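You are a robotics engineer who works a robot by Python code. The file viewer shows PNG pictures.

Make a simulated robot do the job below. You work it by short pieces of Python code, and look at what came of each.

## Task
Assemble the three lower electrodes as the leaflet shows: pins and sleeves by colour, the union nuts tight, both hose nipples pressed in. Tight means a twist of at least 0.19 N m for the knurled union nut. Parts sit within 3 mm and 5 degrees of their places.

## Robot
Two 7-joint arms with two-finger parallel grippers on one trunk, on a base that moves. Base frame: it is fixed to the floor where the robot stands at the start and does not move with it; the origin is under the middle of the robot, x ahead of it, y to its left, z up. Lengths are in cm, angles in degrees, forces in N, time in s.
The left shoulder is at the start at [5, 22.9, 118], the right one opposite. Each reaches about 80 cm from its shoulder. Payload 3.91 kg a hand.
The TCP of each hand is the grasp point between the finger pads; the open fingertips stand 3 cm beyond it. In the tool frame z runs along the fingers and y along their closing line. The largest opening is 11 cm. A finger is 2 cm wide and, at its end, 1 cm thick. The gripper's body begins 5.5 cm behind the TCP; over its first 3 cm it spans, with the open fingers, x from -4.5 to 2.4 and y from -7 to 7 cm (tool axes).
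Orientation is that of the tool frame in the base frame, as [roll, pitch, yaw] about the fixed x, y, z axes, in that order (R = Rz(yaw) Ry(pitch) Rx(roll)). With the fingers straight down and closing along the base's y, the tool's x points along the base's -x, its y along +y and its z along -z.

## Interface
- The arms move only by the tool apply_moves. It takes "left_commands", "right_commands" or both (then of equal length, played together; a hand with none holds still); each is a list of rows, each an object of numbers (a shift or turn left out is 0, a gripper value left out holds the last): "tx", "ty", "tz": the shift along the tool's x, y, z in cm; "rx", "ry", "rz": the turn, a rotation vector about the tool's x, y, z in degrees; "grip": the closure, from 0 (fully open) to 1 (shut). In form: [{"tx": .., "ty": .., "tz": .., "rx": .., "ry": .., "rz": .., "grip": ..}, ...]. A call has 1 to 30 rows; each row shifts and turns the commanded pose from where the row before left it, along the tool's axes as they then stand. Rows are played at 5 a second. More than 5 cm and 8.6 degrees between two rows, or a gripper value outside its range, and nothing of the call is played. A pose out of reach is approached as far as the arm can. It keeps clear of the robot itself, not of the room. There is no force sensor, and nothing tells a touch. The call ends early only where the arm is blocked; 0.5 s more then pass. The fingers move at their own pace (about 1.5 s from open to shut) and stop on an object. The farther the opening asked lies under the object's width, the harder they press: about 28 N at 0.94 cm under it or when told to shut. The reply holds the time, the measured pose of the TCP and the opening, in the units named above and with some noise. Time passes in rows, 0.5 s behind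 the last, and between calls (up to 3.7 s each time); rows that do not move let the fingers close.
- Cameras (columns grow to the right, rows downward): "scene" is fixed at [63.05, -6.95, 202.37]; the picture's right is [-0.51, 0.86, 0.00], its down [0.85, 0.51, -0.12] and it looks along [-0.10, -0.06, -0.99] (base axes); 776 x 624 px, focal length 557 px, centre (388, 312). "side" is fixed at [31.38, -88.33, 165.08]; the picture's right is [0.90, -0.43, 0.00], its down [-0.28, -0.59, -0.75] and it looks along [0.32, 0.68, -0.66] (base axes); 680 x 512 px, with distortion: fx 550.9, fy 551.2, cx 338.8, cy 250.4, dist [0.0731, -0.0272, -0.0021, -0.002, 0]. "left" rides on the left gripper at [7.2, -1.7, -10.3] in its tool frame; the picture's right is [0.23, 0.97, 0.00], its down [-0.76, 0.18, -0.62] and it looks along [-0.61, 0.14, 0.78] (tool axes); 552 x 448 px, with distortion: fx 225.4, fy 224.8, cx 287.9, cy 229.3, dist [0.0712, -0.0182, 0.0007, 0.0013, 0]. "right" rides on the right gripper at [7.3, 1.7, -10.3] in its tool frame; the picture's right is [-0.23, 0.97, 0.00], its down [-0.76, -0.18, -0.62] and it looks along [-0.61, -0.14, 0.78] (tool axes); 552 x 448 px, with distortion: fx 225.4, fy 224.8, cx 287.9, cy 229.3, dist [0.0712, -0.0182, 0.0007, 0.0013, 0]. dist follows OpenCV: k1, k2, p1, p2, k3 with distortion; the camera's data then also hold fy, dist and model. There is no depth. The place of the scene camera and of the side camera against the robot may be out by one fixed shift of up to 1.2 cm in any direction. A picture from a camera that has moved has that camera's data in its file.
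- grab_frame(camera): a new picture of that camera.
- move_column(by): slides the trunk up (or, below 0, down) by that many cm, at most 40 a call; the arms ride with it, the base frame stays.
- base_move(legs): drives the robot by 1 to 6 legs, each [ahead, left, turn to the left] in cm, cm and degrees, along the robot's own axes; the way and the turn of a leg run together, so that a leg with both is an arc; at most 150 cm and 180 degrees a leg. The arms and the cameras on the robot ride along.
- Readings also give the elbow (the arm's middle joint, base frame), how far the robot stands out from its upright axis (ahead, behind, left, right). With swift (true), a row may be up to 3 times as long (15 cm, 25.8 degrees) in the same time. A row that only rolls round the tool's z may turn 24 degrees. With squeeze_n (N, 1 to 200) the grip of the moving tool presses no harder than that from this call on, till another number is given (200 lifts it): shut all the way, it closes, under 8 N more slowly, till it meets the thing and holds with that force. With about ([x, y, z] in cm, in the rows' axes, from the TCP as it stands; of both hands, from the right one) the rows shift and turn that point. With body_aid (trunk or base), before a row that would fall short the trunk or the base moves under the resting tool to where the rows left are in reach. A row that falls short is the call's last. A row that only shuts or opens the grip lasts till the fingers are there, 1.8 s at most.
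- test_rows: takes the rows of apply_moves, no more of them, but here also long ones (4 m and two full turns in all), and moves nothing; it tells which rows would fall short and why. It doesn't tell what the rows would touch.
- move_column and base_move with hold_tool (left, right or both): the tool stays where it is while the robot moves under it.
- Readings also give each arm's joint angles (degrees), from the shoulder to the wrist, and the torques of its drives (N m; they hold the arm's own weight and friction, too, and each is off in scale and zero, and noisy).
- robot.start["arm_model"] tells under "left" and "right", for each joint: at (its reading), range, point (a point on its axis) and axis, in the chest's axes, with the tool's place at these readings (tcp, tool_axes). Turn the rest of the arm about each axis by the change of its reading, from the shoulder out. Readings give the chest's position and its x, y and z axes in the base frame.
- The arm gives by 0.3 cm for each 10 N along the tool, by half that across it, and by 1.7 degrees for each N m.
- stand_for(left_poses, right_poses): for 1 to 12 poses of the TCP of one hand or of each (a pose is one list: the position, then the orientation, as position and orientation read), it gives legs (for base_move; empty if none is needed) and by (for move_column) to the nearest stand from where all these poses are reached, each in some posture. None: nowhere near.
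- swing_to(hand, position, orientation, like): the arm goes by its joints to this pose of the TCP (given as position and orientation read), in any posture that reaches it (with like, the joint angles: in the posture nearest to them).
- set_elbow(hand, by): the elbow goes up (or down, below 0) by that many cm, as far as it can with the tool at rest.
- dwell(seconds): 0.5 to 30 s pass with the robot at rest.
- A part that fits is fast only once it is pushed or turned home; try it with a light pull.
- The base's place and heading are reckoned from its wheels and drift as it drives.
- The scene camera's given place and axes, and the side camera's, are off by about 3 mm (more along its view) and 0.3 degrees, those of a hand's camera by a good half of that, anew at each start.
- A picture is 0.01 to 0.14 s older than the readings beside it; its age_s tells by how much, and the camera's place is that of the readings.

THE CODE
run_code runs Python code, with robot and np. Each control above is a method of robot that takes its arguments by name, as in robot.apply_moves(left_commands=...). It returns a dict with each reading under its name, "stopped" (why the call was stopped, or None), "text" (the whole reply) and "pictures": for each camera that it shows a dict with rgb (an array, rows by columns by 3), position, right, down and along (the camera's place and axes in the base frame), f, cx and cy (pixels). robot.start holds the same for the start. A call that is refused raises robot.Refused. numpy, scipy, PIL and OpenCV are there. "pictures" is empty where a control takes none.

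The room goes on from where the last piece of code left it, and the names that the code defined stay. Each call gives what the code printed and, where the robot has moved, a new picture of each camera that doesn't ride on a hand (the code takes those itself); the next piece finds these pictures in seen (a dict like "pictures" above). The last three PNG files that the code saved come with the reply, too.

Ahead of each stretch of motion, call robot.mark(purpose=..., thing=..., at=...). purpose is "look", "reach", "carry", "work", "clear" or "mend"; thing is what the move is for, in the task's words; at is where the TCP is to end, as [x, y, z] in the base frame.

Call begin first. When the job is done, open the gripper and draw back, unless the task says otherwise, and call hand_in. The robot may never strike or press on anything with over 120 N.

Request:
begin()

```text
The code runs in /workdir/runs/start0.
clock: 0.0
left_position: [34.45, 7.64, 117.27]
left_orientation: [179.9, -0.1, 180.0]
left_opening: 10.97
left_joint angles: [99.2, 25.8, -64.1, 111.0, -70.0, 114.2, -88.6]
left_joint torques: [8.01, 1.52, 3.59, -2.17, 0.02, 0.01, -0.08]
left_elbow: [33.59, 34.99, 123.42]
right_position: [37.53, -30.05, 116.86]
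right_orientation: [-179.9, 0.0, 180.0]
right_opening: 11.0
right_joint angles: [-19.3, 126.3, 35.9, 111.1, -54.1, 88.0, -142.0]
right_joint torques: [8.1, 6.39, 5.15, -3.34, 0.03, -0.01, -0.04]
right_elbow: [12.77, -47.1, 135.66]
trunk travel left (down, up): [-40.0, 10.3]
robot x, y, heading: [0.02, -0.03, 0.1]
stands out: [42.3, 29.5, 41.4, 54.6]
chest position: [0.09, 0.06, 117.99]
chest axes: [[1.0, 0.0, 0.0], [0.0, 1.0, 0.0], [0.0, 0.0, 1.0]]
at 0 s; pictures: scene, side
```

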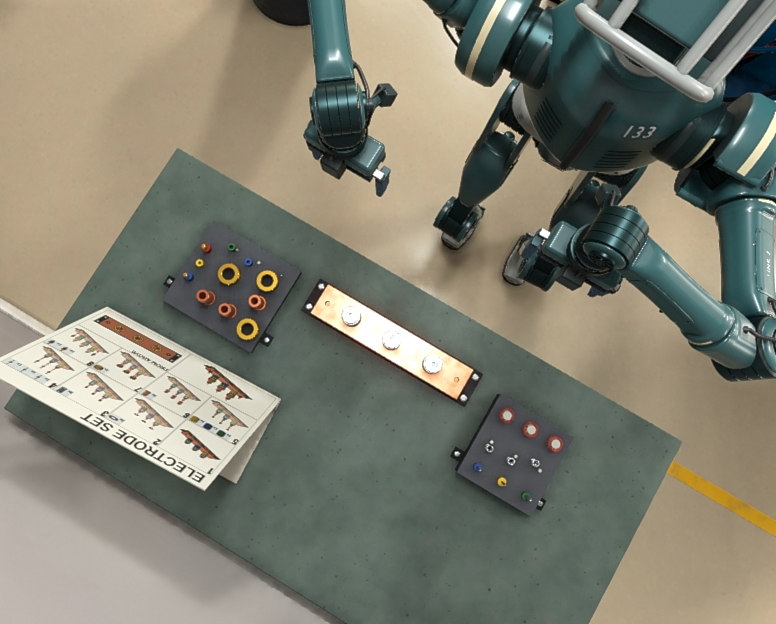

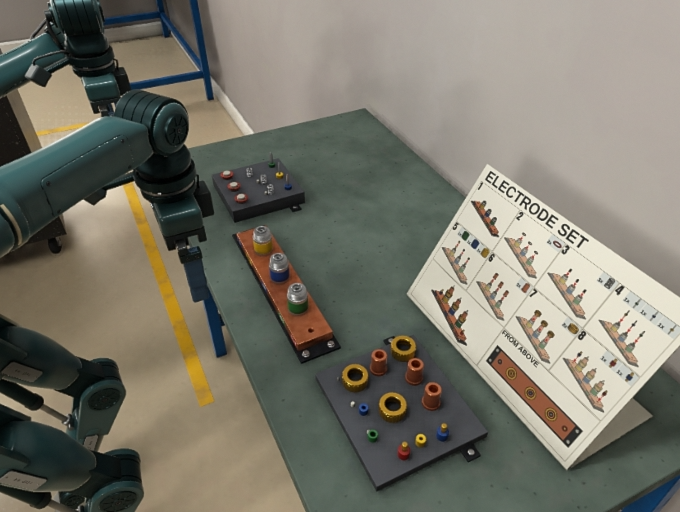

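```python
from PIL import Image
import cv2, os, json
print(robot.start.keys())
print(robot.start['arm_model'])
for k,p in robot.start['pictures'].items():
    print(k,{a:b for a,b in p.items() if a!='rgb'})
def crop(p,box,s,name,rot=None):
    im=Image.fromarray(p['rgb'] if isinstance(p,dict) else p).crop(box)
    im=im.resize((int(im.width*s),int(im.height*s)),Image.BICUBIC)
    if rot: im=im.rotate(rot,expand=True,resample=Image.BICUBIC)
    im.save(name)
P=robot.start['pictures']
crop(P['side'],(400,150,680,480),4,'a.png')
crop(P['scene'],(0,290,290,500),4,'b.png',rot=180+30)
print(os.listdir('.'))
```

```text
dict_keys(['stopped', 'text', 'clock', 'left_position', 'left_orientation', 'left_opening', 'left_joint angles', 'left_joint torques', 'left_elbow', 'right_position', 'right_orientation', 'right_opening', 'right_joint angles', 'right_joint torques', 'right_elbow', 'trunk travel left (down, up)', 'robot x, y, heading', 'stands out', 'chest position', 'chest axes', 'pictures', 'arm_model'])
{'left': {'at': [99.21, 25.82, -64.11, 110.98, -70.05, 114.16, -88.56], 'range': [[-66.0, 170.0], [-23.0, 147.0], [-147.0, 147.0], [2.0, 144.0], [-164.0, 164.0], [-115.0, 115.0], [-172.0, 172.0]], 'point': [[5.0, 16.46, 0.0], [5.0, 22.9, 0.0], [13.26, 26.95, 1.34], [33.18, 34.78, 5.45], [34.85, 26.26, 10.01], [34.4, 7.66, 18.36], [34.4, 7.65, 12.86]], 'axis': [[0.0, -1.0, 0.0], [-0.16, 0.0, 0.9871], [-0.8885, -0.4356, -0.144], [0.3317, -0.3931, -0.8576], [0.0222, 0.912, -0.4095], [0.9997, -0.0244, 0.0], [0.0, 0.0002, 1.0]], 'slides': [False, False, False, False, False, False, False], 'tcp': [34.4, 7.65, -0.64], 'tool_axes': [[-1.0, -0.0008, 0.0], [-0.0008, 1.0, -0.0002], [0.0, -0.0002, -1.0]]}, 'right': {'at': [-19.26, 126.33, 35.9, 111.15, -54.11, 87.97, -141.98], 'range': [[-66.0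, 170.0], [-23.0, 147.0], [-147.0, 147.0], [2.0, 144.0], [-164.0, 164.0], [-115.0, 115.0], [-172.0, 172.0]], 'point': [[5.0, -16.46, 0.0], [5.0, -22.9, 0.0], [6.82, -30.39, 5.2], [12.9, -47.18, 17.7], [21.49, -42.53, 18.53], [37.57, -29.99, 17.82], [37.57, -29.99, 12.32]], 'axis': [[0.0, -1.0, 0.0], [-0.944, 0.0, 0.3298], [0.1954, -0.8056, 0.5594], [-0.3384, 0.4799, 0.8094], [0.788, 0.6147, -0.035], [-0.6151, 0.7885, -0.0004], [0.0005, -0.0001, -1.0]], 'slides': [False, False, False, False, False, False, False], 'tcp': [37.58, -29.99, -1.18], 'tool_axes': [[-1.0, 0.001, -0.0005], [0.001, 1.0, -0.0001], [0.0005, -0.0001, -1.0]]}}
scene {'position': array([ 63.05,  -6.95, 202.37]), 'right': array([-0.5117,  0.8592,  0.    ]), 'down': array([ 0.853 ,  0.508 , -0.1192]), 'along': array([-0.1025, -0.061 , -0.9929]), 'f': 557.3, 'cx': 388.0, 'cy': 312.0, 'age_s': 0.024}
right {'position': array([ 30.37, -28.15, 127.11]), 'right': array([2.285e-01, 9.735e-01, 2.000e-04]), 'down': array([ 0.7611, -0.1787,  0.6235]), 'along': array([ 0.6071, -0.1423, -0.7818]), 'f': 225.4, 'cx': 287.9, 'cy': 229.3, 'fy': 224.8, 'dist': array([ 0.0712, -0.0182,  0.0007,  0.0013,  0.    ]), 'model': 'radial', 'age_s': 0.028}
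left {'position': array([ 27.02,   6.  , 127.65]), 'right': array([-2.278e-01,  9.738e-01,  5.000e-04]), 'down': array([0.7607, 0.1776, 0.6243]), 'along': array([ 0.6078,  0.1426, -0.7812]), 'f': 225.4, 'cx': 287.9, 'cy': 229.3, 'fy': 224.8, 'dist': array([ 0.0712, -0.0182,  0.0007,  0.0013,  0.    ]), 'model': 'radial', 'age_s': 0.034}
side {'position': array([ 31.38, -88.33, 165.08]), 'right': array([ 0.9036, -0.4284,  0.    ]), 'down': array([-0.2819, -0.5946, -0.753 ]), 'along': array([ 0.3226,  0.6804, -0.658 ]), 'f': 550.9, 'cx': 338.8, 'cy': 250.4, 'fy': 551.2, 'dist': array([ 0.0731, -0.0272, -0.0021, -0.002 ,  0.    ]), 'model': 'radial', 'age_s': 0.05}
['now.json', '.link', '.new', 'a.png', '.mark', '.shown', 'printed.txt', 'pics', 'b.png']
at 0 s; pictures: a.png, b.png
```

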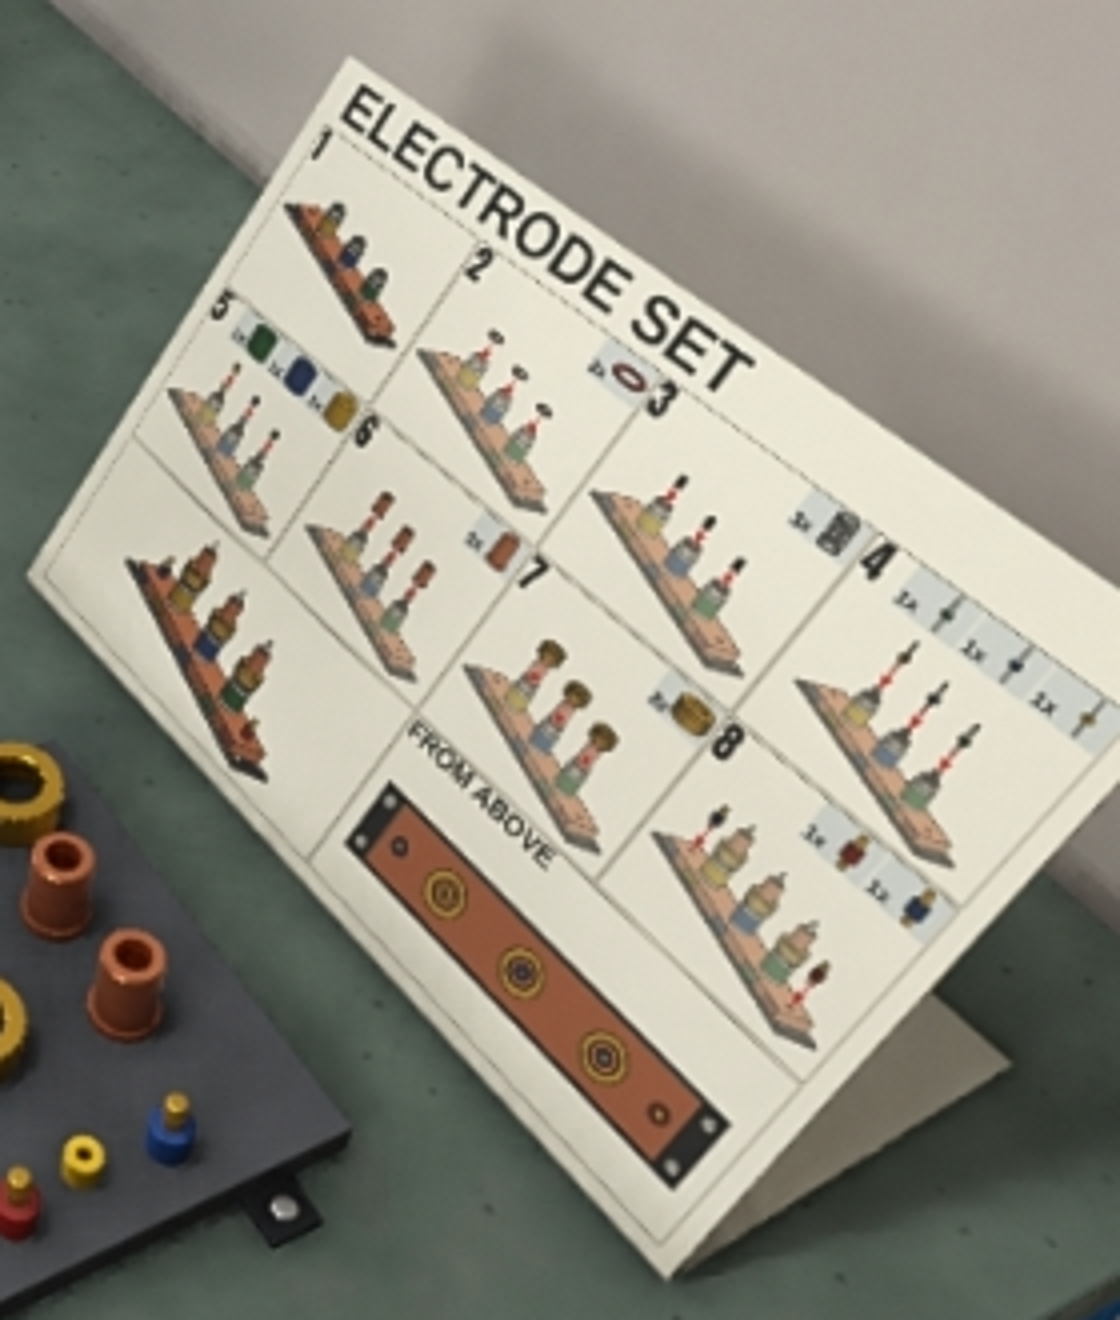

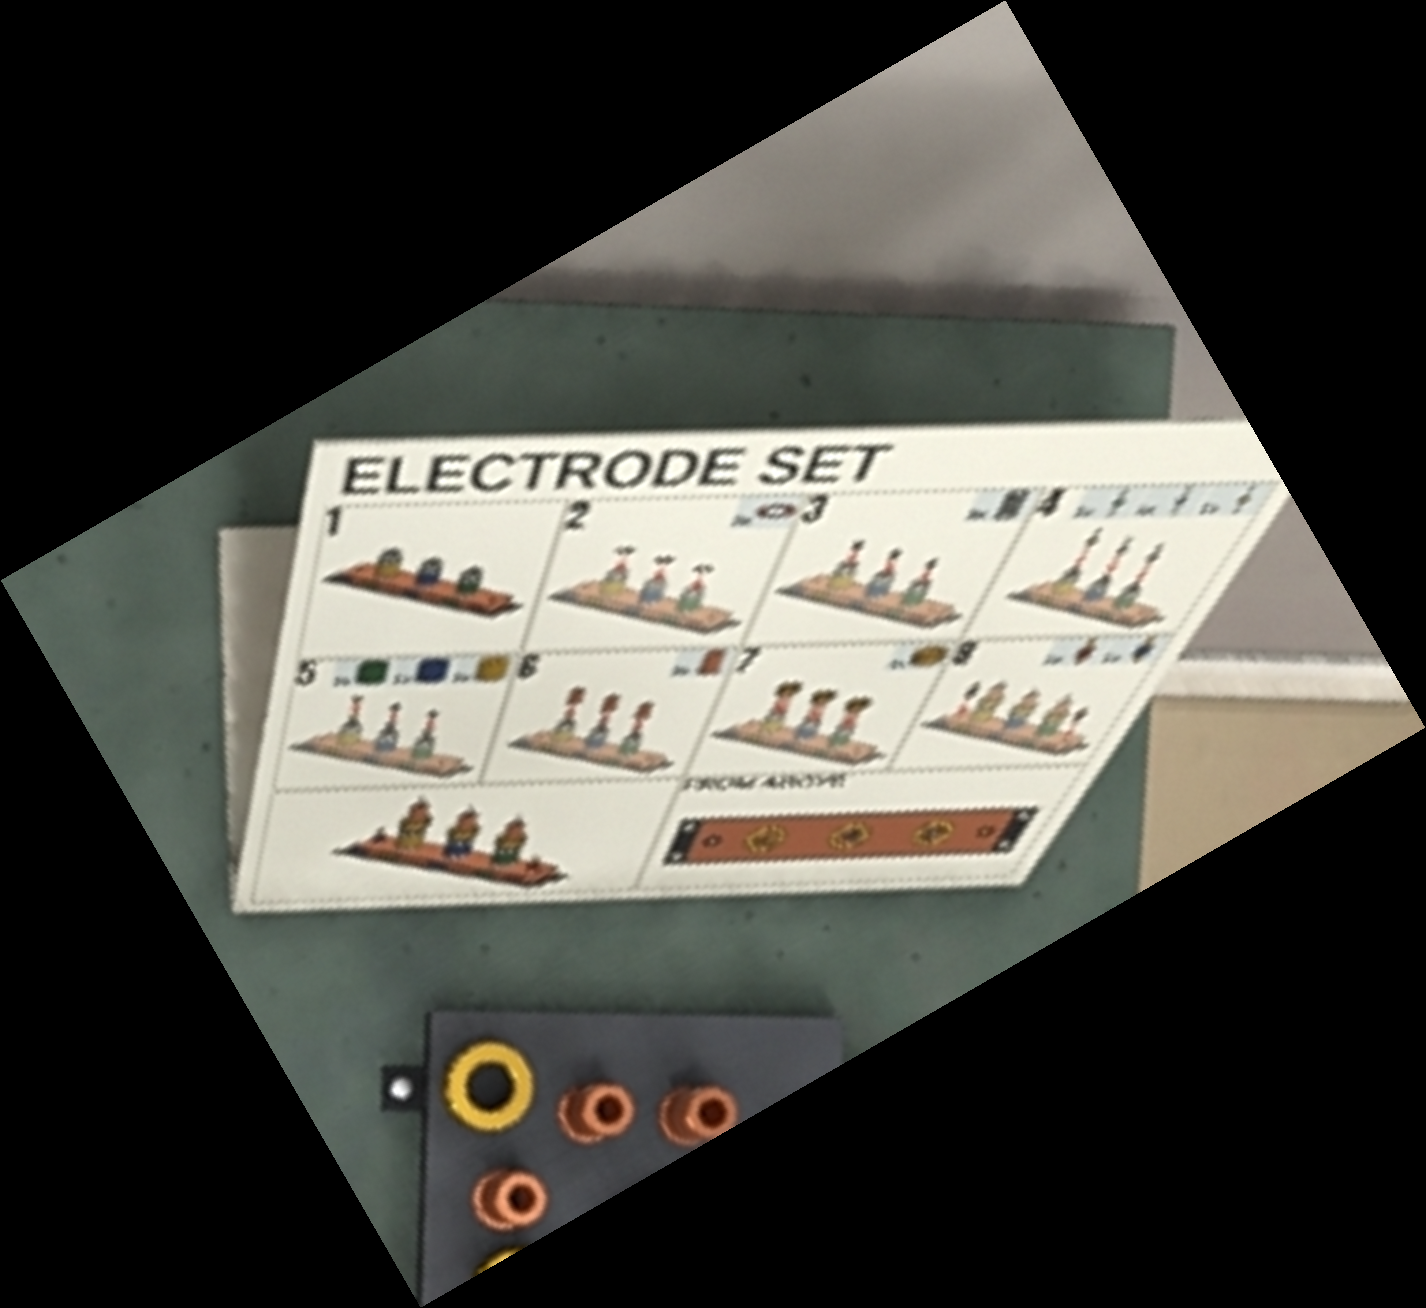

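```python
r=robot.grab_frame(camera='side')
print(r.keys(), r['text'], r['pictures'].keys())
def grab(cam,n=1):
    acc=None
    for i in range(n):
        r=robot.grab_frame(camera=cam); p=r['pictures'][cam]
        acc=p['rgb'].astype(float) if acc is None else acc+p['rgb']
    p=dict(p); p['rgb']=np.clip(acc/n+.5,0,255).astype(np.uint8); p['reading']={k:v for k,v in r.items() if k not in('pictures',)}
    return p
S0=grab('side',6); T0=grab('scene',6)
crop(S0,(200,140,350,370),6,'a.png')
crop(S0,(300,320,500,500),6,'b.png')
crop(T0,(440,380,590,530),7,'c.png')
```

```text
dict_keys(['stopped', 'text', 'taken', 'pictures']) taken dict_keys(['side'])
at 0 s; pictures: a.png, b.png, c.png
```

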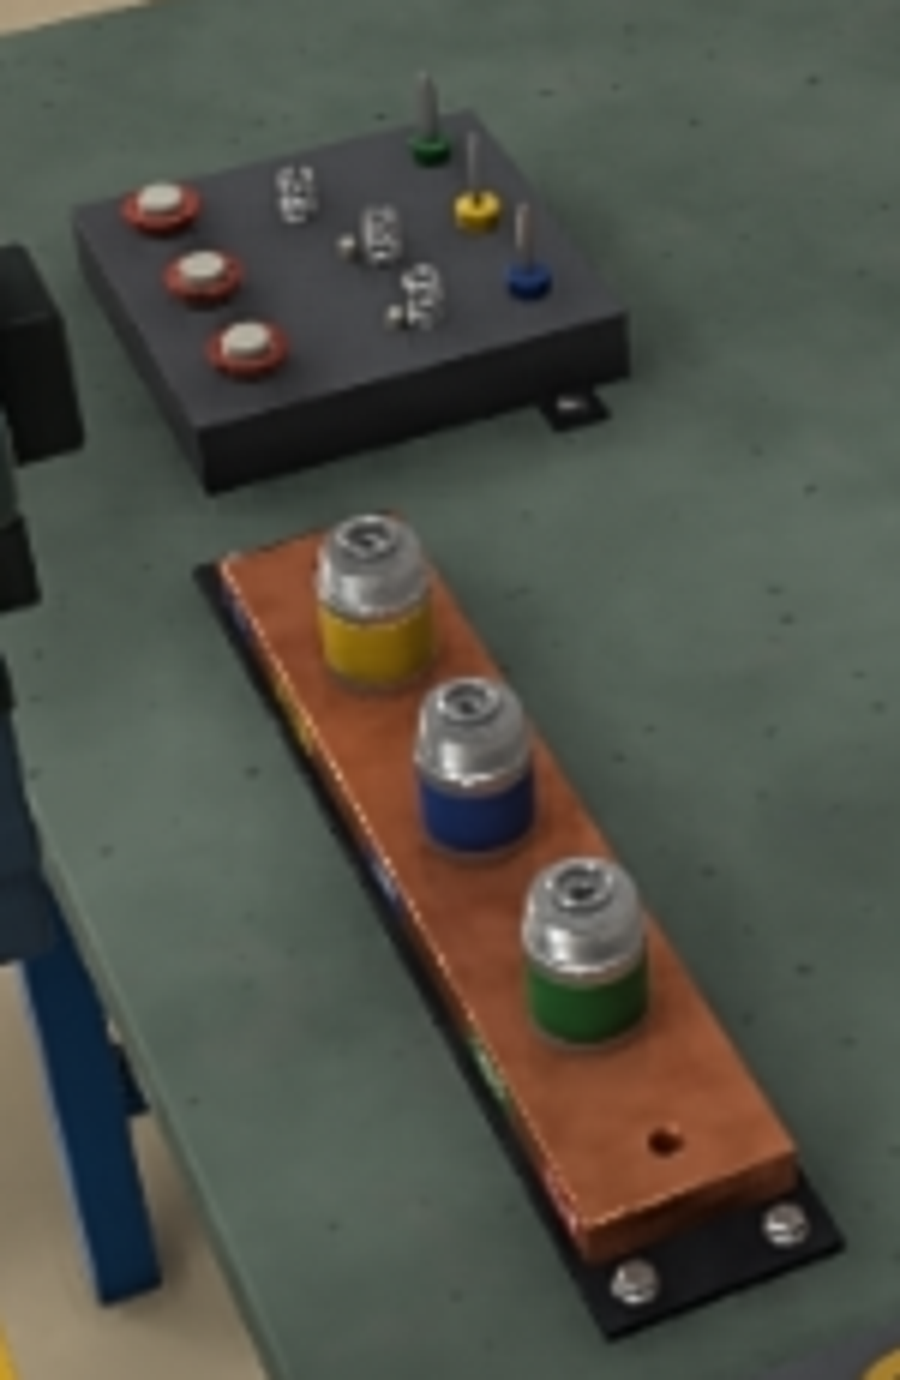

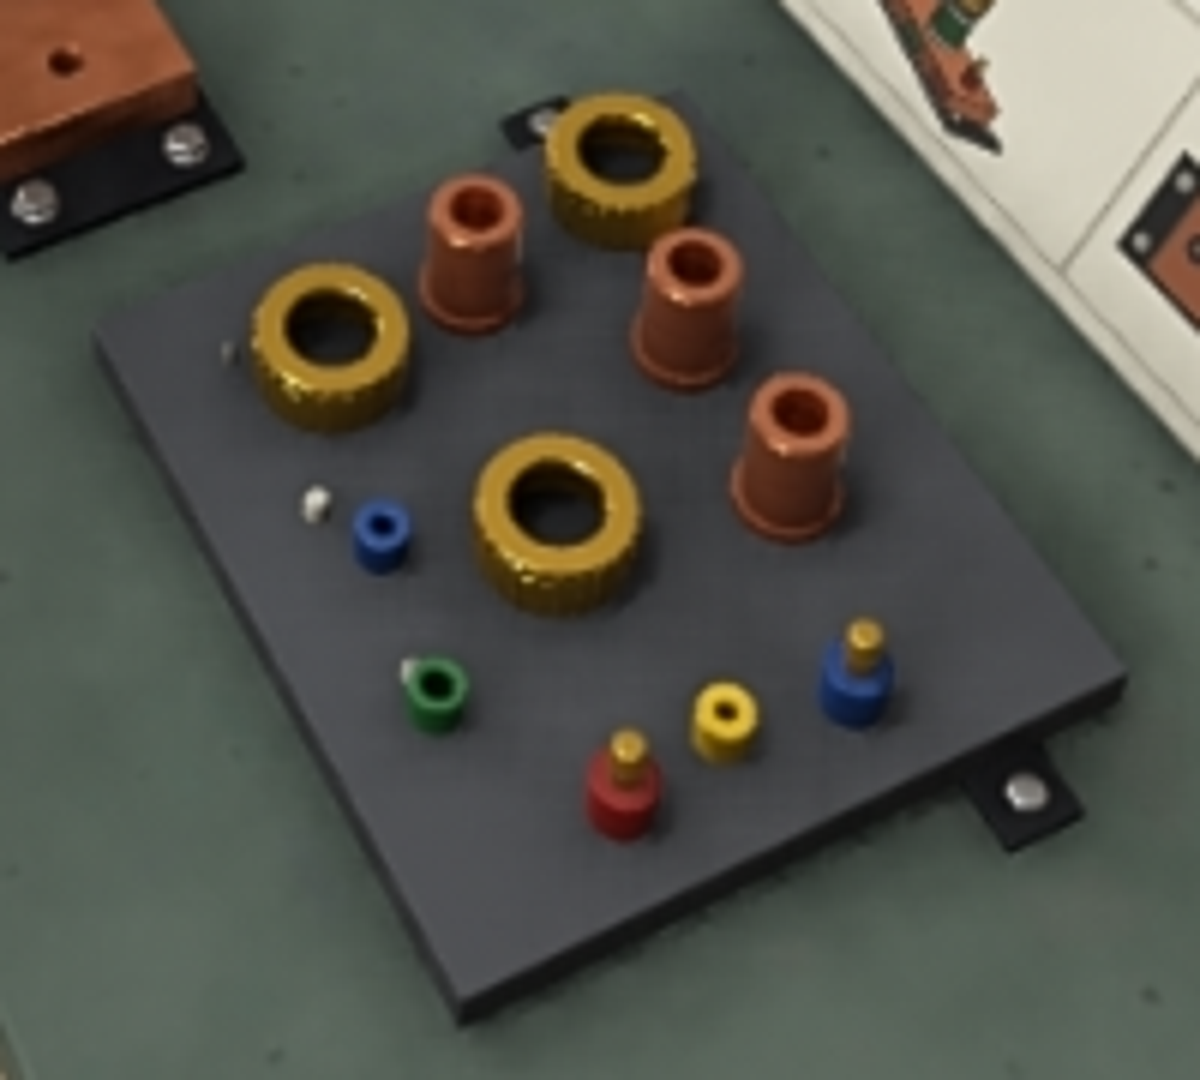

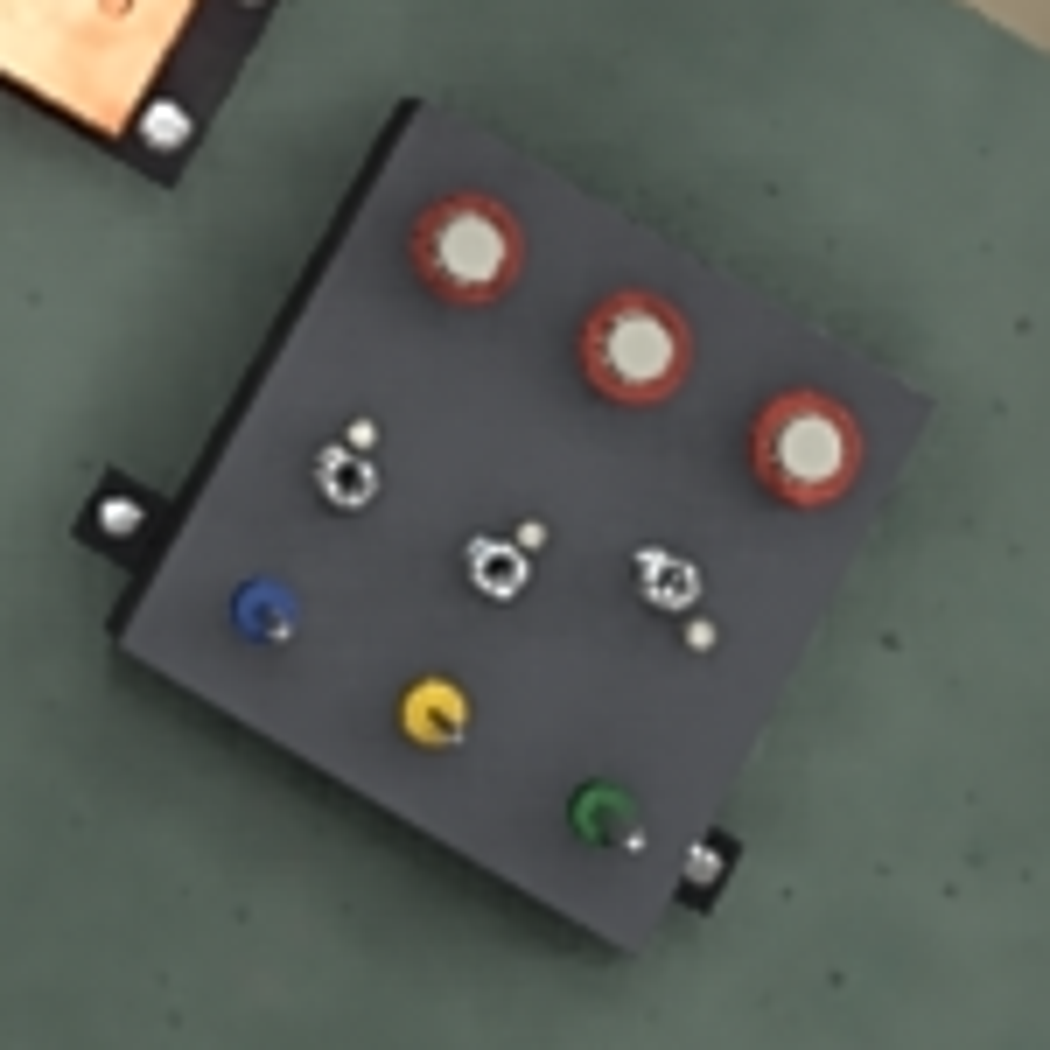

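```python
L0=grab('left',4); R0=grab('right',4)
crop(L0,(0,0,552,448),2.4,'a.png')
crop(R0,(0,0,552,448),2.4,'b.png')
crop(T0,(150,210,500,410),4,'c.png')
print({k:v for k,v in L0.items() if k!='rgb'})
```

```text
{'position': array([ 27.02,   6.  , 127.65]), 'right': array([-2.278e-01,  9.738e-01,  5.000e-04]), 'down': array([0.7607, 0.1776, 0.6243]), 'along': array([ 0.6078,  0.1426, -0.7812]), 'f': 225.4, 'cx': 287.9, 'cy': 229.3, 'fy': 224.8, 'dist': array([ 0.0712, -0.0182,  0.0007,  0.0013,  0.    ]), 'model': 'radial', 'age_s': 0.034, 'reading': {'stopped': None, 'text': 'taken', 'taken': ''}}
at 0 s; pictures: a.png, b.png, c.png
```

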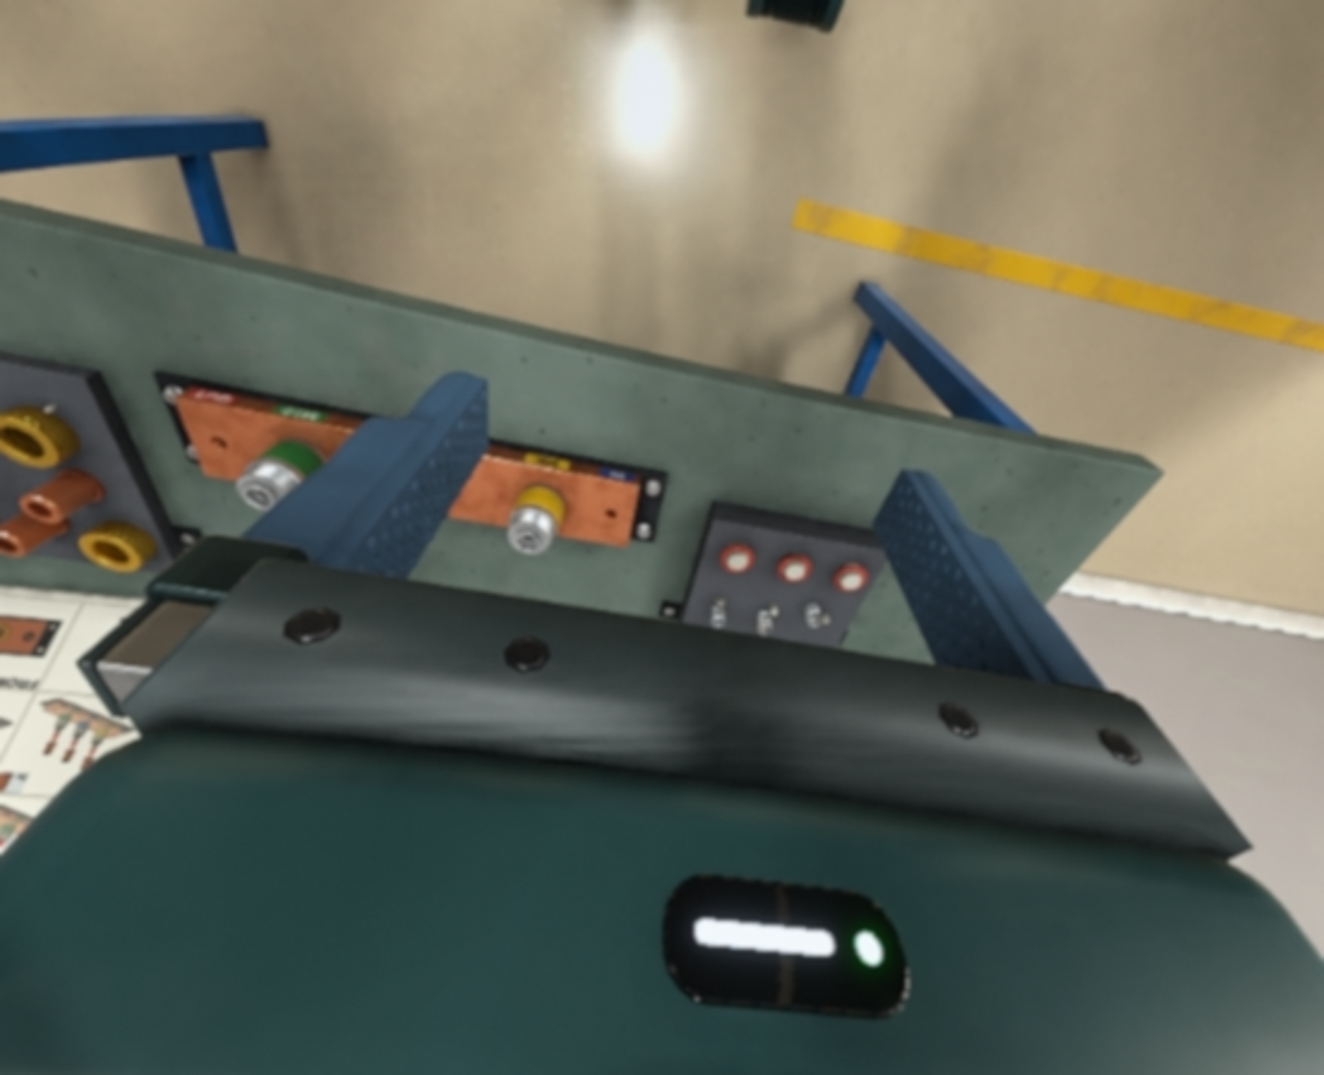

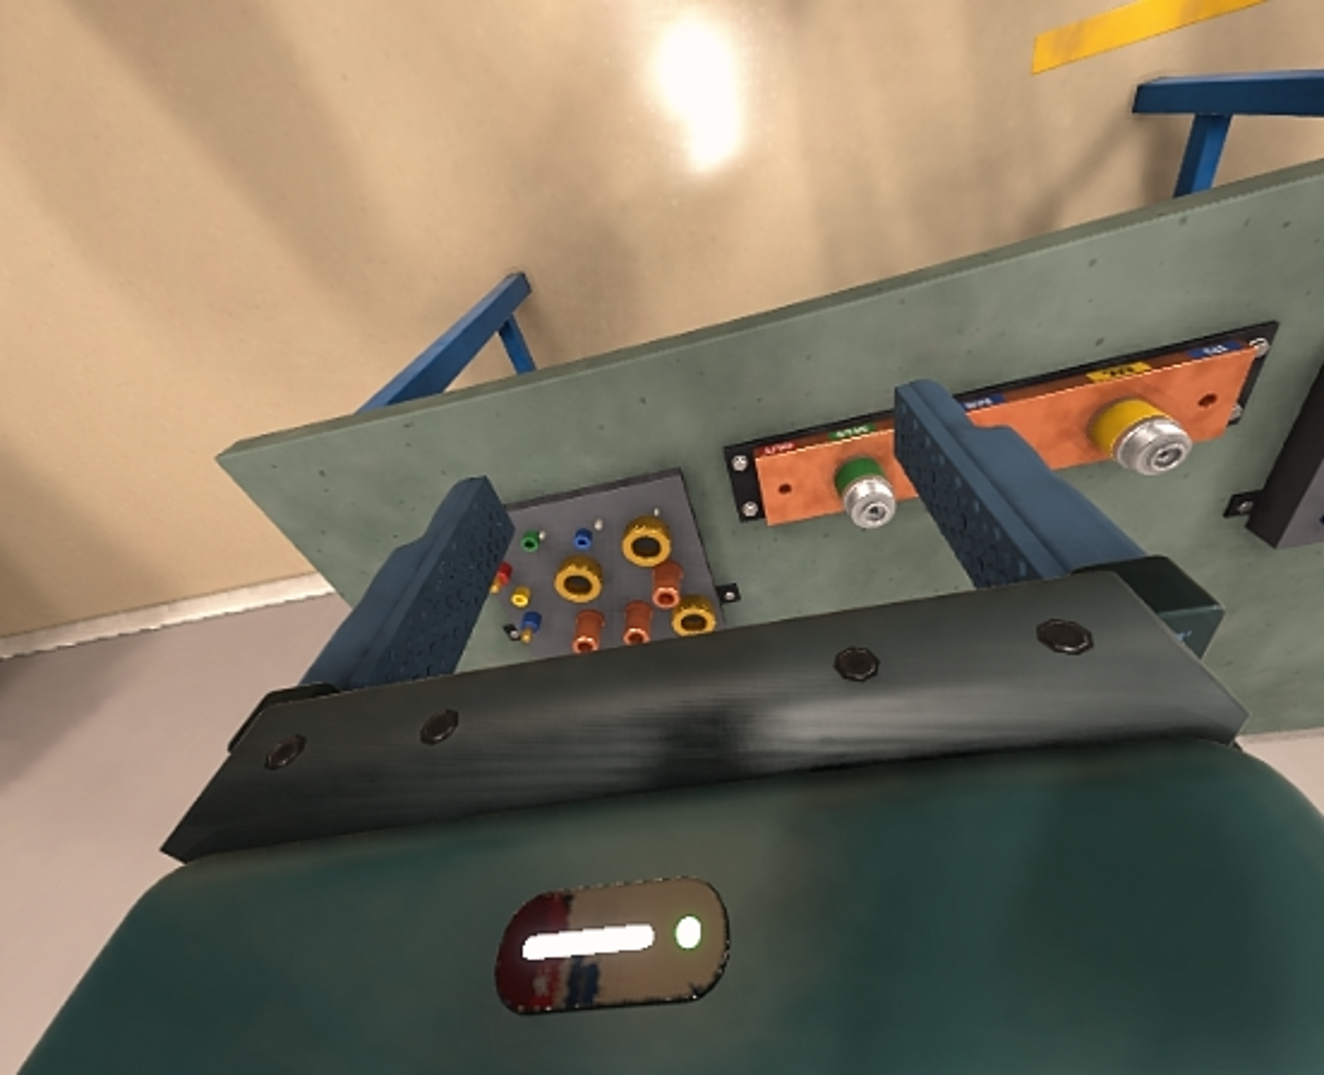

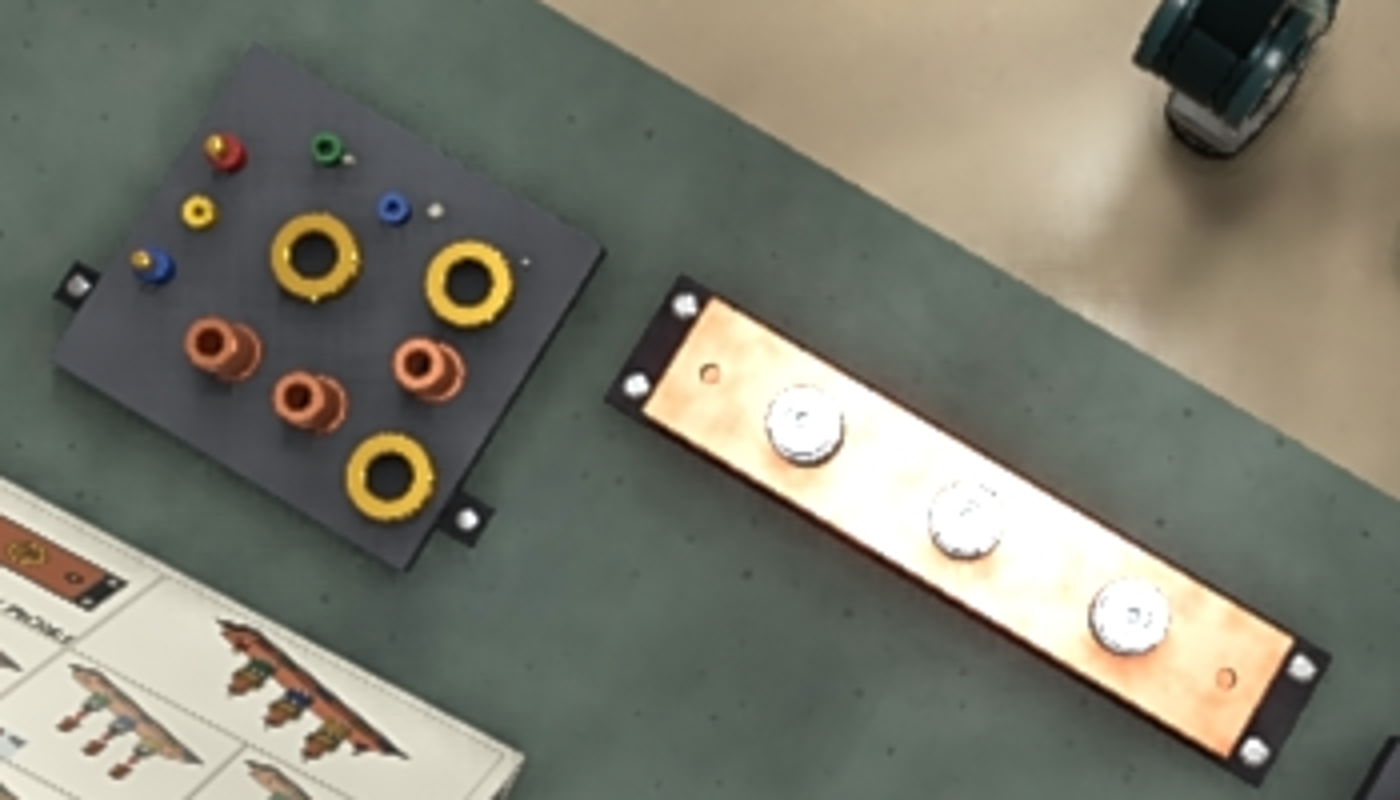

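```python
from scipy.spatial.transform import Rotation as Rot
from scipy.optimize import least_squares
def camR(p):
    M=np.array([p['right'],p['down'],p['along']],float)
    U,_,Vt=np.linalg.svd(M); return U@Vt
def K(p): return np.array([[p['f'],0,p['cx']],[0,p.get('fy',p['f']),p['cy']],[0,0,1.]])
def Dd(p): return np.array(p.get('dist',np.zeros(5)),float)
def proj(p,X):
    X=np.atleast_2d(np.array(X,float)); c=(X-p['position'])@camR(p).T
    x=c[:,0]/c[:,2]; y=c[:,1]/c[:,2]; k1,k2,p1,p2,k3=Dd(p); r2=x*x+y*y
    d=1+k1*r2+k2*r2**2+k3*r2**3
    xd=x*d+2*p1*x*y+p2*(r2+2*x*x); yd=y*d+p1*(r2+2*y*y)+2*p2*x*y
    return np.c_[p['f']*xd+p['cx'],p.get('fy',p['f'])*yd+p['cy']]
def ray(p,uv):
    uv=np.array(uv,float).reshape(-1,1,2)
    n=cv2.undistortPointsIter(uv,K(p),Dd(p),None,None,(3,50,1e-9)).reshape(-1,2)
    d=np.c_[n,np.ones(len(n))]@camR(p); return d/np.linalg.norm(d,axis=1)[:,None]
def onz(p,uv,z):
    d=ray(p,uv); return p['position']+d*((z-p['position'][2])/d[:,2])[:,None]
def tri(obs):
    A=np.zeros((3,3)); b=np.zeros(3)
    for p,uv in obs:
        d=ray(p,uv)[0]; M=np.eye(3)-np.outer(d,d); A+=M; b+=M@p['position']
    X=np.linalg.solve(A,b)
    return X,[np.round(proj(p,X)[0]-uv,1) for p,uv in obs]
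def cp(box,s,xy): return np.array([box[0]+xy[0]/s-.5,box[1]+xy[1]/s-.5])
np.set_printoptions(precision=2,suppress=True,linewidth=160)
A=lambda x,y:cp((200,140),6,(x,y)); B=lambda x,y:cp((300,320),6,(x,y)); C=lambda x,y:cp((440,380),7,(x,y)); D=lambda x,y:cp((150,210),4,(x,y))
pts={'holeR':(A(664,1141),D(709,373)),'boltR1':(A(634,1279),D(685,303)),'boltR2':(A(786,1224),D(636,384)),
'G':(A(581,885),D(801,416)),'B':(A(467,701),D(966,511)),'Y':(A(369,537),D(1133,613)),
'peg1':(A(247,340),C(471,248)),'peg2':(A(203,266),C(640,348)),'peg3':(A(160,197),C(810,448)),
'pinBtop':(A(523,205),C(281,629)),'pinYtop':(A(472,135),C(457,737)),'pinGtop':(A(427,76),C(634,842)),
'pinB':(A(528,276),C(264,609)),'pinY':(A(477,205),C(435,712)),'pinG':(A(430,146),C(603,812)),
'trayL':(A(200,430),C(420,100)),'trayL2':(A(627,310),C(120,645)),'trayL3':(A(470,112),C(635,953)),'trayL4':(A(75,210),C(936,402)),
'sp1':(A(422,277),C(349,478)),'sp2':(A(381,217),C(500,568)),'sp3':(A(296,177),C(671,581)),
'nut1':(B(331,328),D(468,283)),'nut2':(B(557,503),D(314,256)),'nut3':(B(621,149),D(389,476)),
'cap1':(B(476,209),D(417,364)),'cap2':(B(694,263),D(297,397)),'cap3':(B(800,412),D(210,343)),
'slB':(B(381,524),D(393,208)),'slG':(B(437,683),D(326,148)),'slY':(B(726,710),D(198,211)),
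'nipR':(B(628,745),D(215,145)),'nipB':(B(865,634),D(141,260)),
'trayR':(B(457,1003),D(256,45)),'trayR2':(B(1128,675),D(54,358)),'trayR3':(B(94,330),D(602,248)),
'boltT':(B(1026,791),D(77,286)),
}
for k,(a,b) in pts.items():
    X,e=tri([(S0,a),(T0,b)]); print(k,X,e)
src=np.float32([cp((400,150),4,q) for q in [(337,130),(1118,733),(665,1247),(47,575)]])
# panel homography from inner grid
src=np.float32([cp((400,150),4,q) for q in [(337,130),(880,535),(598,880),(135,435)]])
dst=np.float32([(20,100),(20+1350,100),(20+1350,100+800),(20,100+800)])
H=cv2.getPerspectiveTransform(src,dst)
Image.fromarray(cv2.warpPerspective(S0['rgb'],H,(1850,1330),flags=cv2.INTER_CUBIC)).save('a.png')
```

```text
holeR [ 55.65 -25.83  87.31] [array([ 2.3, -0.1]), array([ 1.6, -1.2])]
boltR1 [ 53.1  -29.16  85.8 ] [array([ 1.8, -0.1]), array([ 1.2, -1. ])]
boltR2 [ 58.12 -29.13  85.69] [array([ 1.7, -0.1]), array([ 1.2, -0.9])]
G [ 55.55 -19.88  93.04] [array([ 1.9, -0.1]), array([ 1.4, -1.1])]
B [ 55.4  -10.47  93.08] [array([ 2. , -0.1]), array([ 1.5, -1.3])]
Y [55.45 -0.89 92.93] [array([ 2.2, -0. ]), array([ 1.7, -1.5])]
peg1 [56.54 17.31 89.13] [array([2.2, 0. ]), array([ 1.9, -1.7])]
peg2 [56.51 22.82 89.2 ] [array([2.3, 0.1]), array([ 2. , -1.8])]
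peg3 [56.45 28.34 89.22] [array([2.4, 0.1]), array([ 2.1, -1.9])]
pinBtop [68.34 17.27 92.16] [array([ 2.4, -0.1]), array([ 2.3, -1.9])]
pinYtop [68.34 22.84 92.22] [array([ 2.5, -0. ]), array([ 2.4, -2.1])]
pinGtop [68.36 28.45 91.89] [array([ 2.2, -0. ]), array([ 2.2, -1.9])]
pinB [68.31 17.31 88.76] [array([ 2.3, -0.1]), array([ 2.1, -1.8])]
pinY [68.26 22.86 88.86] [array([ 2.3, -0. ]), array([ 2.2, -1.9])]
pinG [68.22 28.38 88.55] [array([ 2.4, -0. ]), array([ 2.3, -2. ])]
trayL [53.52 14.25 87.8 ] [array([2.3, 0.1]), array([ 1.9, -1.7])]
trayL2 [71.35 14.42 88.03] [array([ 2.1, -0.1]), array([ 2. , -1.6])]
trayL3 [71.13 31.27 87.86] [array([ 2.5, -0. ]), array([ 2.5, -2.1])]
trayL4 [53.41 31.3  87.64] [array([2.1, 0.1]), array([ 1.9, -1.7])]
sp1 [63.89 17.33 89.97] [array([ 2.3, -0. ]), array([ 2.1, -1.8])]
sp2 [63.89 22.22 89.86] [array([2.2, 0. ]), array([ 2. , -1.8])]
sp3 [61.73 26.54 89.82] [array([2.2, 0. ]), array([ 2.1, -1.8])]
nut1 [ 58.17 -38.85  88.42] [array([ 2. , -0.2]), array([ 1.4, -0.9])]
nut2 [ 61.08 -46.46  88.46] [array([ 2. , -0.2]), array([ 1.4, -0.8])]
nut3 [ 68.71 -36.91  88.54] [array([ 2.1, -0.2]), array([ 1.6, -1. ])]
cap1 [ 63.06 -38.27  90.38] [array([ 2.3, -0.2]), array([ 1.6, -1.1])]
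cap2 [ 67.59 -42.54  90.47] [array([ 2.3, -0.3]), array([ 1.7, -1. ])]
cap3 [ 67.57 -47.86  90.42] [array([ 2.2, -0.2]), array([ 1.5, -0.9])]
slB [ 56.8  -44.57  87.67] [array([ 2. , -0.2]), array([ 1.3, -0.9])]
slG [ 55.93 -49.32  87.7 ] [array([ 1.9, -0.2]), array([ 1.2, -0.8])]
slY [ 62.19 -53.18  87.84] [array([ 1.9, -0.2]), array([ 1.3, -0.7])]
nipR [ 58.85 -53.69  89.45] [array([ 1.9, -0.2]), array([ 1.2, -0.7])]
nipB [ 65.85 -53.63  89.47] [array([ 2. , -0.2]), array([ 1.3, -0.7])]
trayR [ 52.96 -56.17  86.08] [array([ 2.3, -0.2]), array([ 1.3, -0.9])]
trayR2 [ 72.74 -56.03  86.32] [array([ 1.3, -0.1]), array([ 0.9, -0.5])]
trayR3 [ 52.82 -34.44  86.01] [array([ 2.1, -0.1]), array([ 1.4, -1. ])]
boltT [ 68.85 -57.34  85.64] [array([ 2.2, -0.2]), array([ 1.4, -0.7])]
at 0 s; pictures: a.png
```

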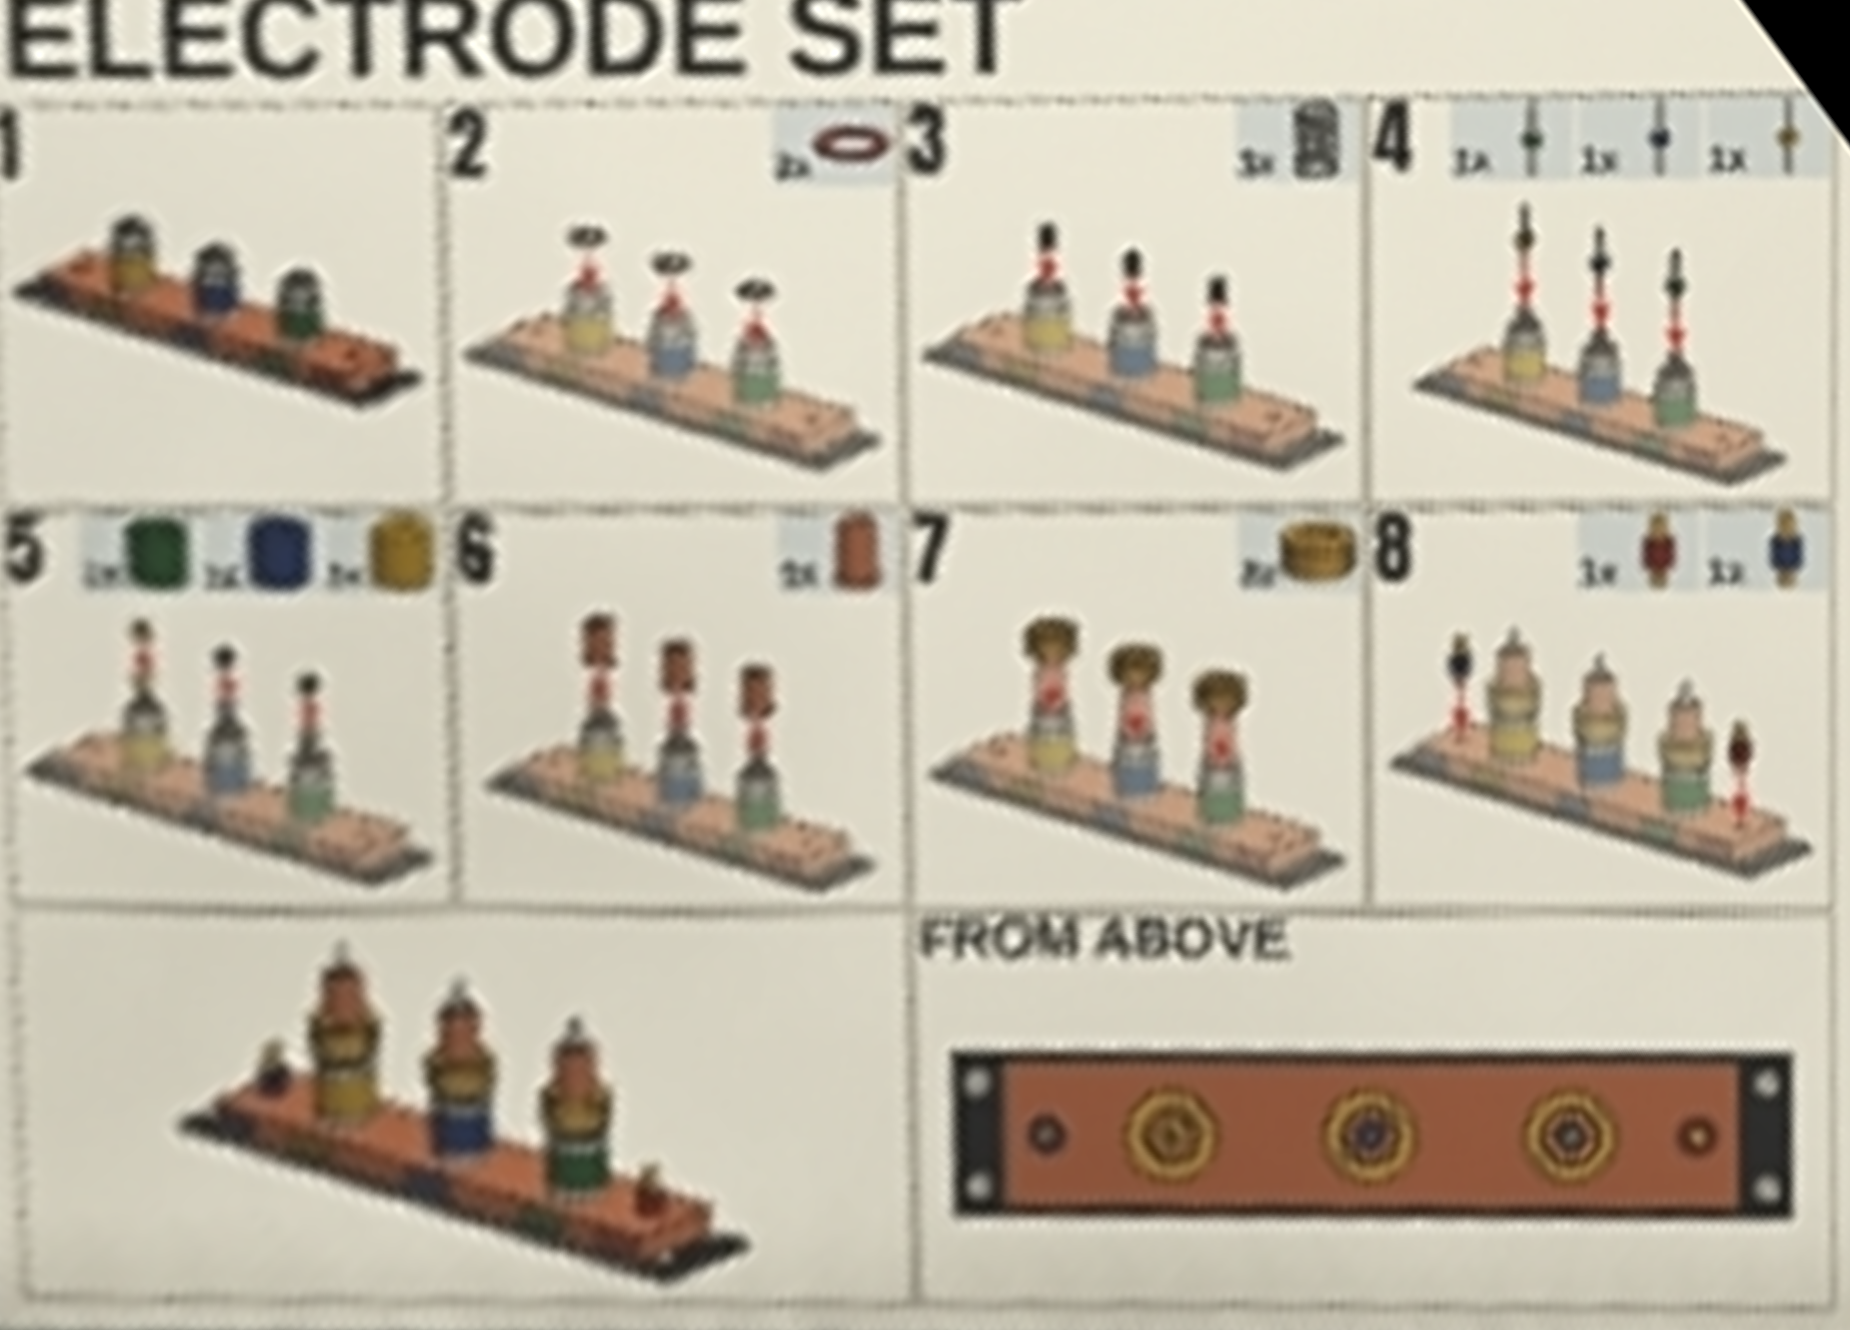

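```python
o=[180,0,180]
LP=[[56.5,17.3,90]+o,[56.5,28.3,90]+o,[68.3,28.4,91]+o,[68.3,28.4,102]+o,[68.3,17.3,91]+o,[55.5,-20,96]+o,[55.5,-20,106]+o,[55.5,-1,96]+o]
RP=[[56,-49,89]+o,[62,-53,89]+o,[66,-53.6,90]+o,[67.6,-48,91]+o,[67.6,-48,102]+o,[68.7,-37,90]+o,[55.5,-1,95]+o,[55.5,-1,108]+o,[55.4,5,91]+o,[55.5,-26,91]+o]
print(robot.stand_for(left_poses=LP,right_poses=RP))
a=robot.grab_frame(camera='right')['pictures']['right']['rgb'].astype(float); b=robot.grab_frame(camera='right')['pictures']['right']['rgb'].astype(float)
print(np.abs(a-b).mean())
print(onz(T0,[(178,150),(681,441),(5,408)],85.2))
print(onz(T0,[(455,245),(510,283)],2))
print(tri([(S0,(487,165)),(T0,(206,489))]),tri([(S0,(407,294)),(T0,(280,399))]),tri([(S0,(567,469)),(T0,(107,307))]))
crop(R0,(440,140,520,210),14,'a.png')
crop(R0,(190,190,320,280),10,'b.png')
crop(T0,(400,0,776,330),3,'c.png')
print(open('now.json').read()[:1500]); print(os.listdir('pics'))
```

```text
{'stopped': None, 'text': 'legs: [[15.0, -7.5, 0.0]]\nby: 10.0', 'legs': [[15.0, -7.5, 0.0]], 'by': 10.0, 'pictures': {}}
3.2046764471187026
[[ 43.78 -72.06  85.2 ]
 [ 43.07  51.41  85.2 ]
 [108.85 -72.15  85.2 ]]
[[  8.47 -10.8    2.  ]
 [ 10.48  13.49   2.  ]]
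(array([ 92.47, -22.74, 110.95]), [array([ 2.1, -0.5]), array([ 2.2, -1.2])]) (array([ 77.67, -23.9 ,  85.27]), [array([ 2.3, -0.3]), array([ 1.9, -1.2])]) (array([ 80.25, -65.56,  85.47]), [array([ 2. , -0.2]), array([ 1.3, -0.5])])
{"scene": "pics/001_scene", "side": "pics/001_side"}
['001_scene.png', '021_right.json', '002_side.png', '009_scene.png', '000_scene.png', '002_side.json', '013_scene.png', '003_side.png', '005_side.png', '010_scene.png', '000_left.json', '014_scene.json', '016_left.json', '011_scene.png', '000_left.png', '009_scene.json', '022_right.png', '004_side.json', '011_scene.json', '008_side.json', '017_left.json', '019_right.png', '000_scene.json', '015_left.png', '004_side.png', '005_side.json', '021_right.png', '006_side.json', '001_side.png', '001_side.json', '003_side.json', '013_scene.json', '018_left.png', '014_scene.png', '000_right.png', '006_side.png', '017_left.png', '020_right.json', '007_side.json', '024_right.png', '007_side.png', '018_left.json', '015_left.json', '019_right.json', '025_right.json', '010_scene.json', '012_scene.png', '000_side.json', '008_side.png', '024_right.json', '016_left.png', '022_right.json', '020_right.png', '001_scene.json', '025_right.png', '000_right.json', '000_side.png', '012_scene.json']
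at 0 s; pictures: scene, side, a.png, b.png, c.png
```

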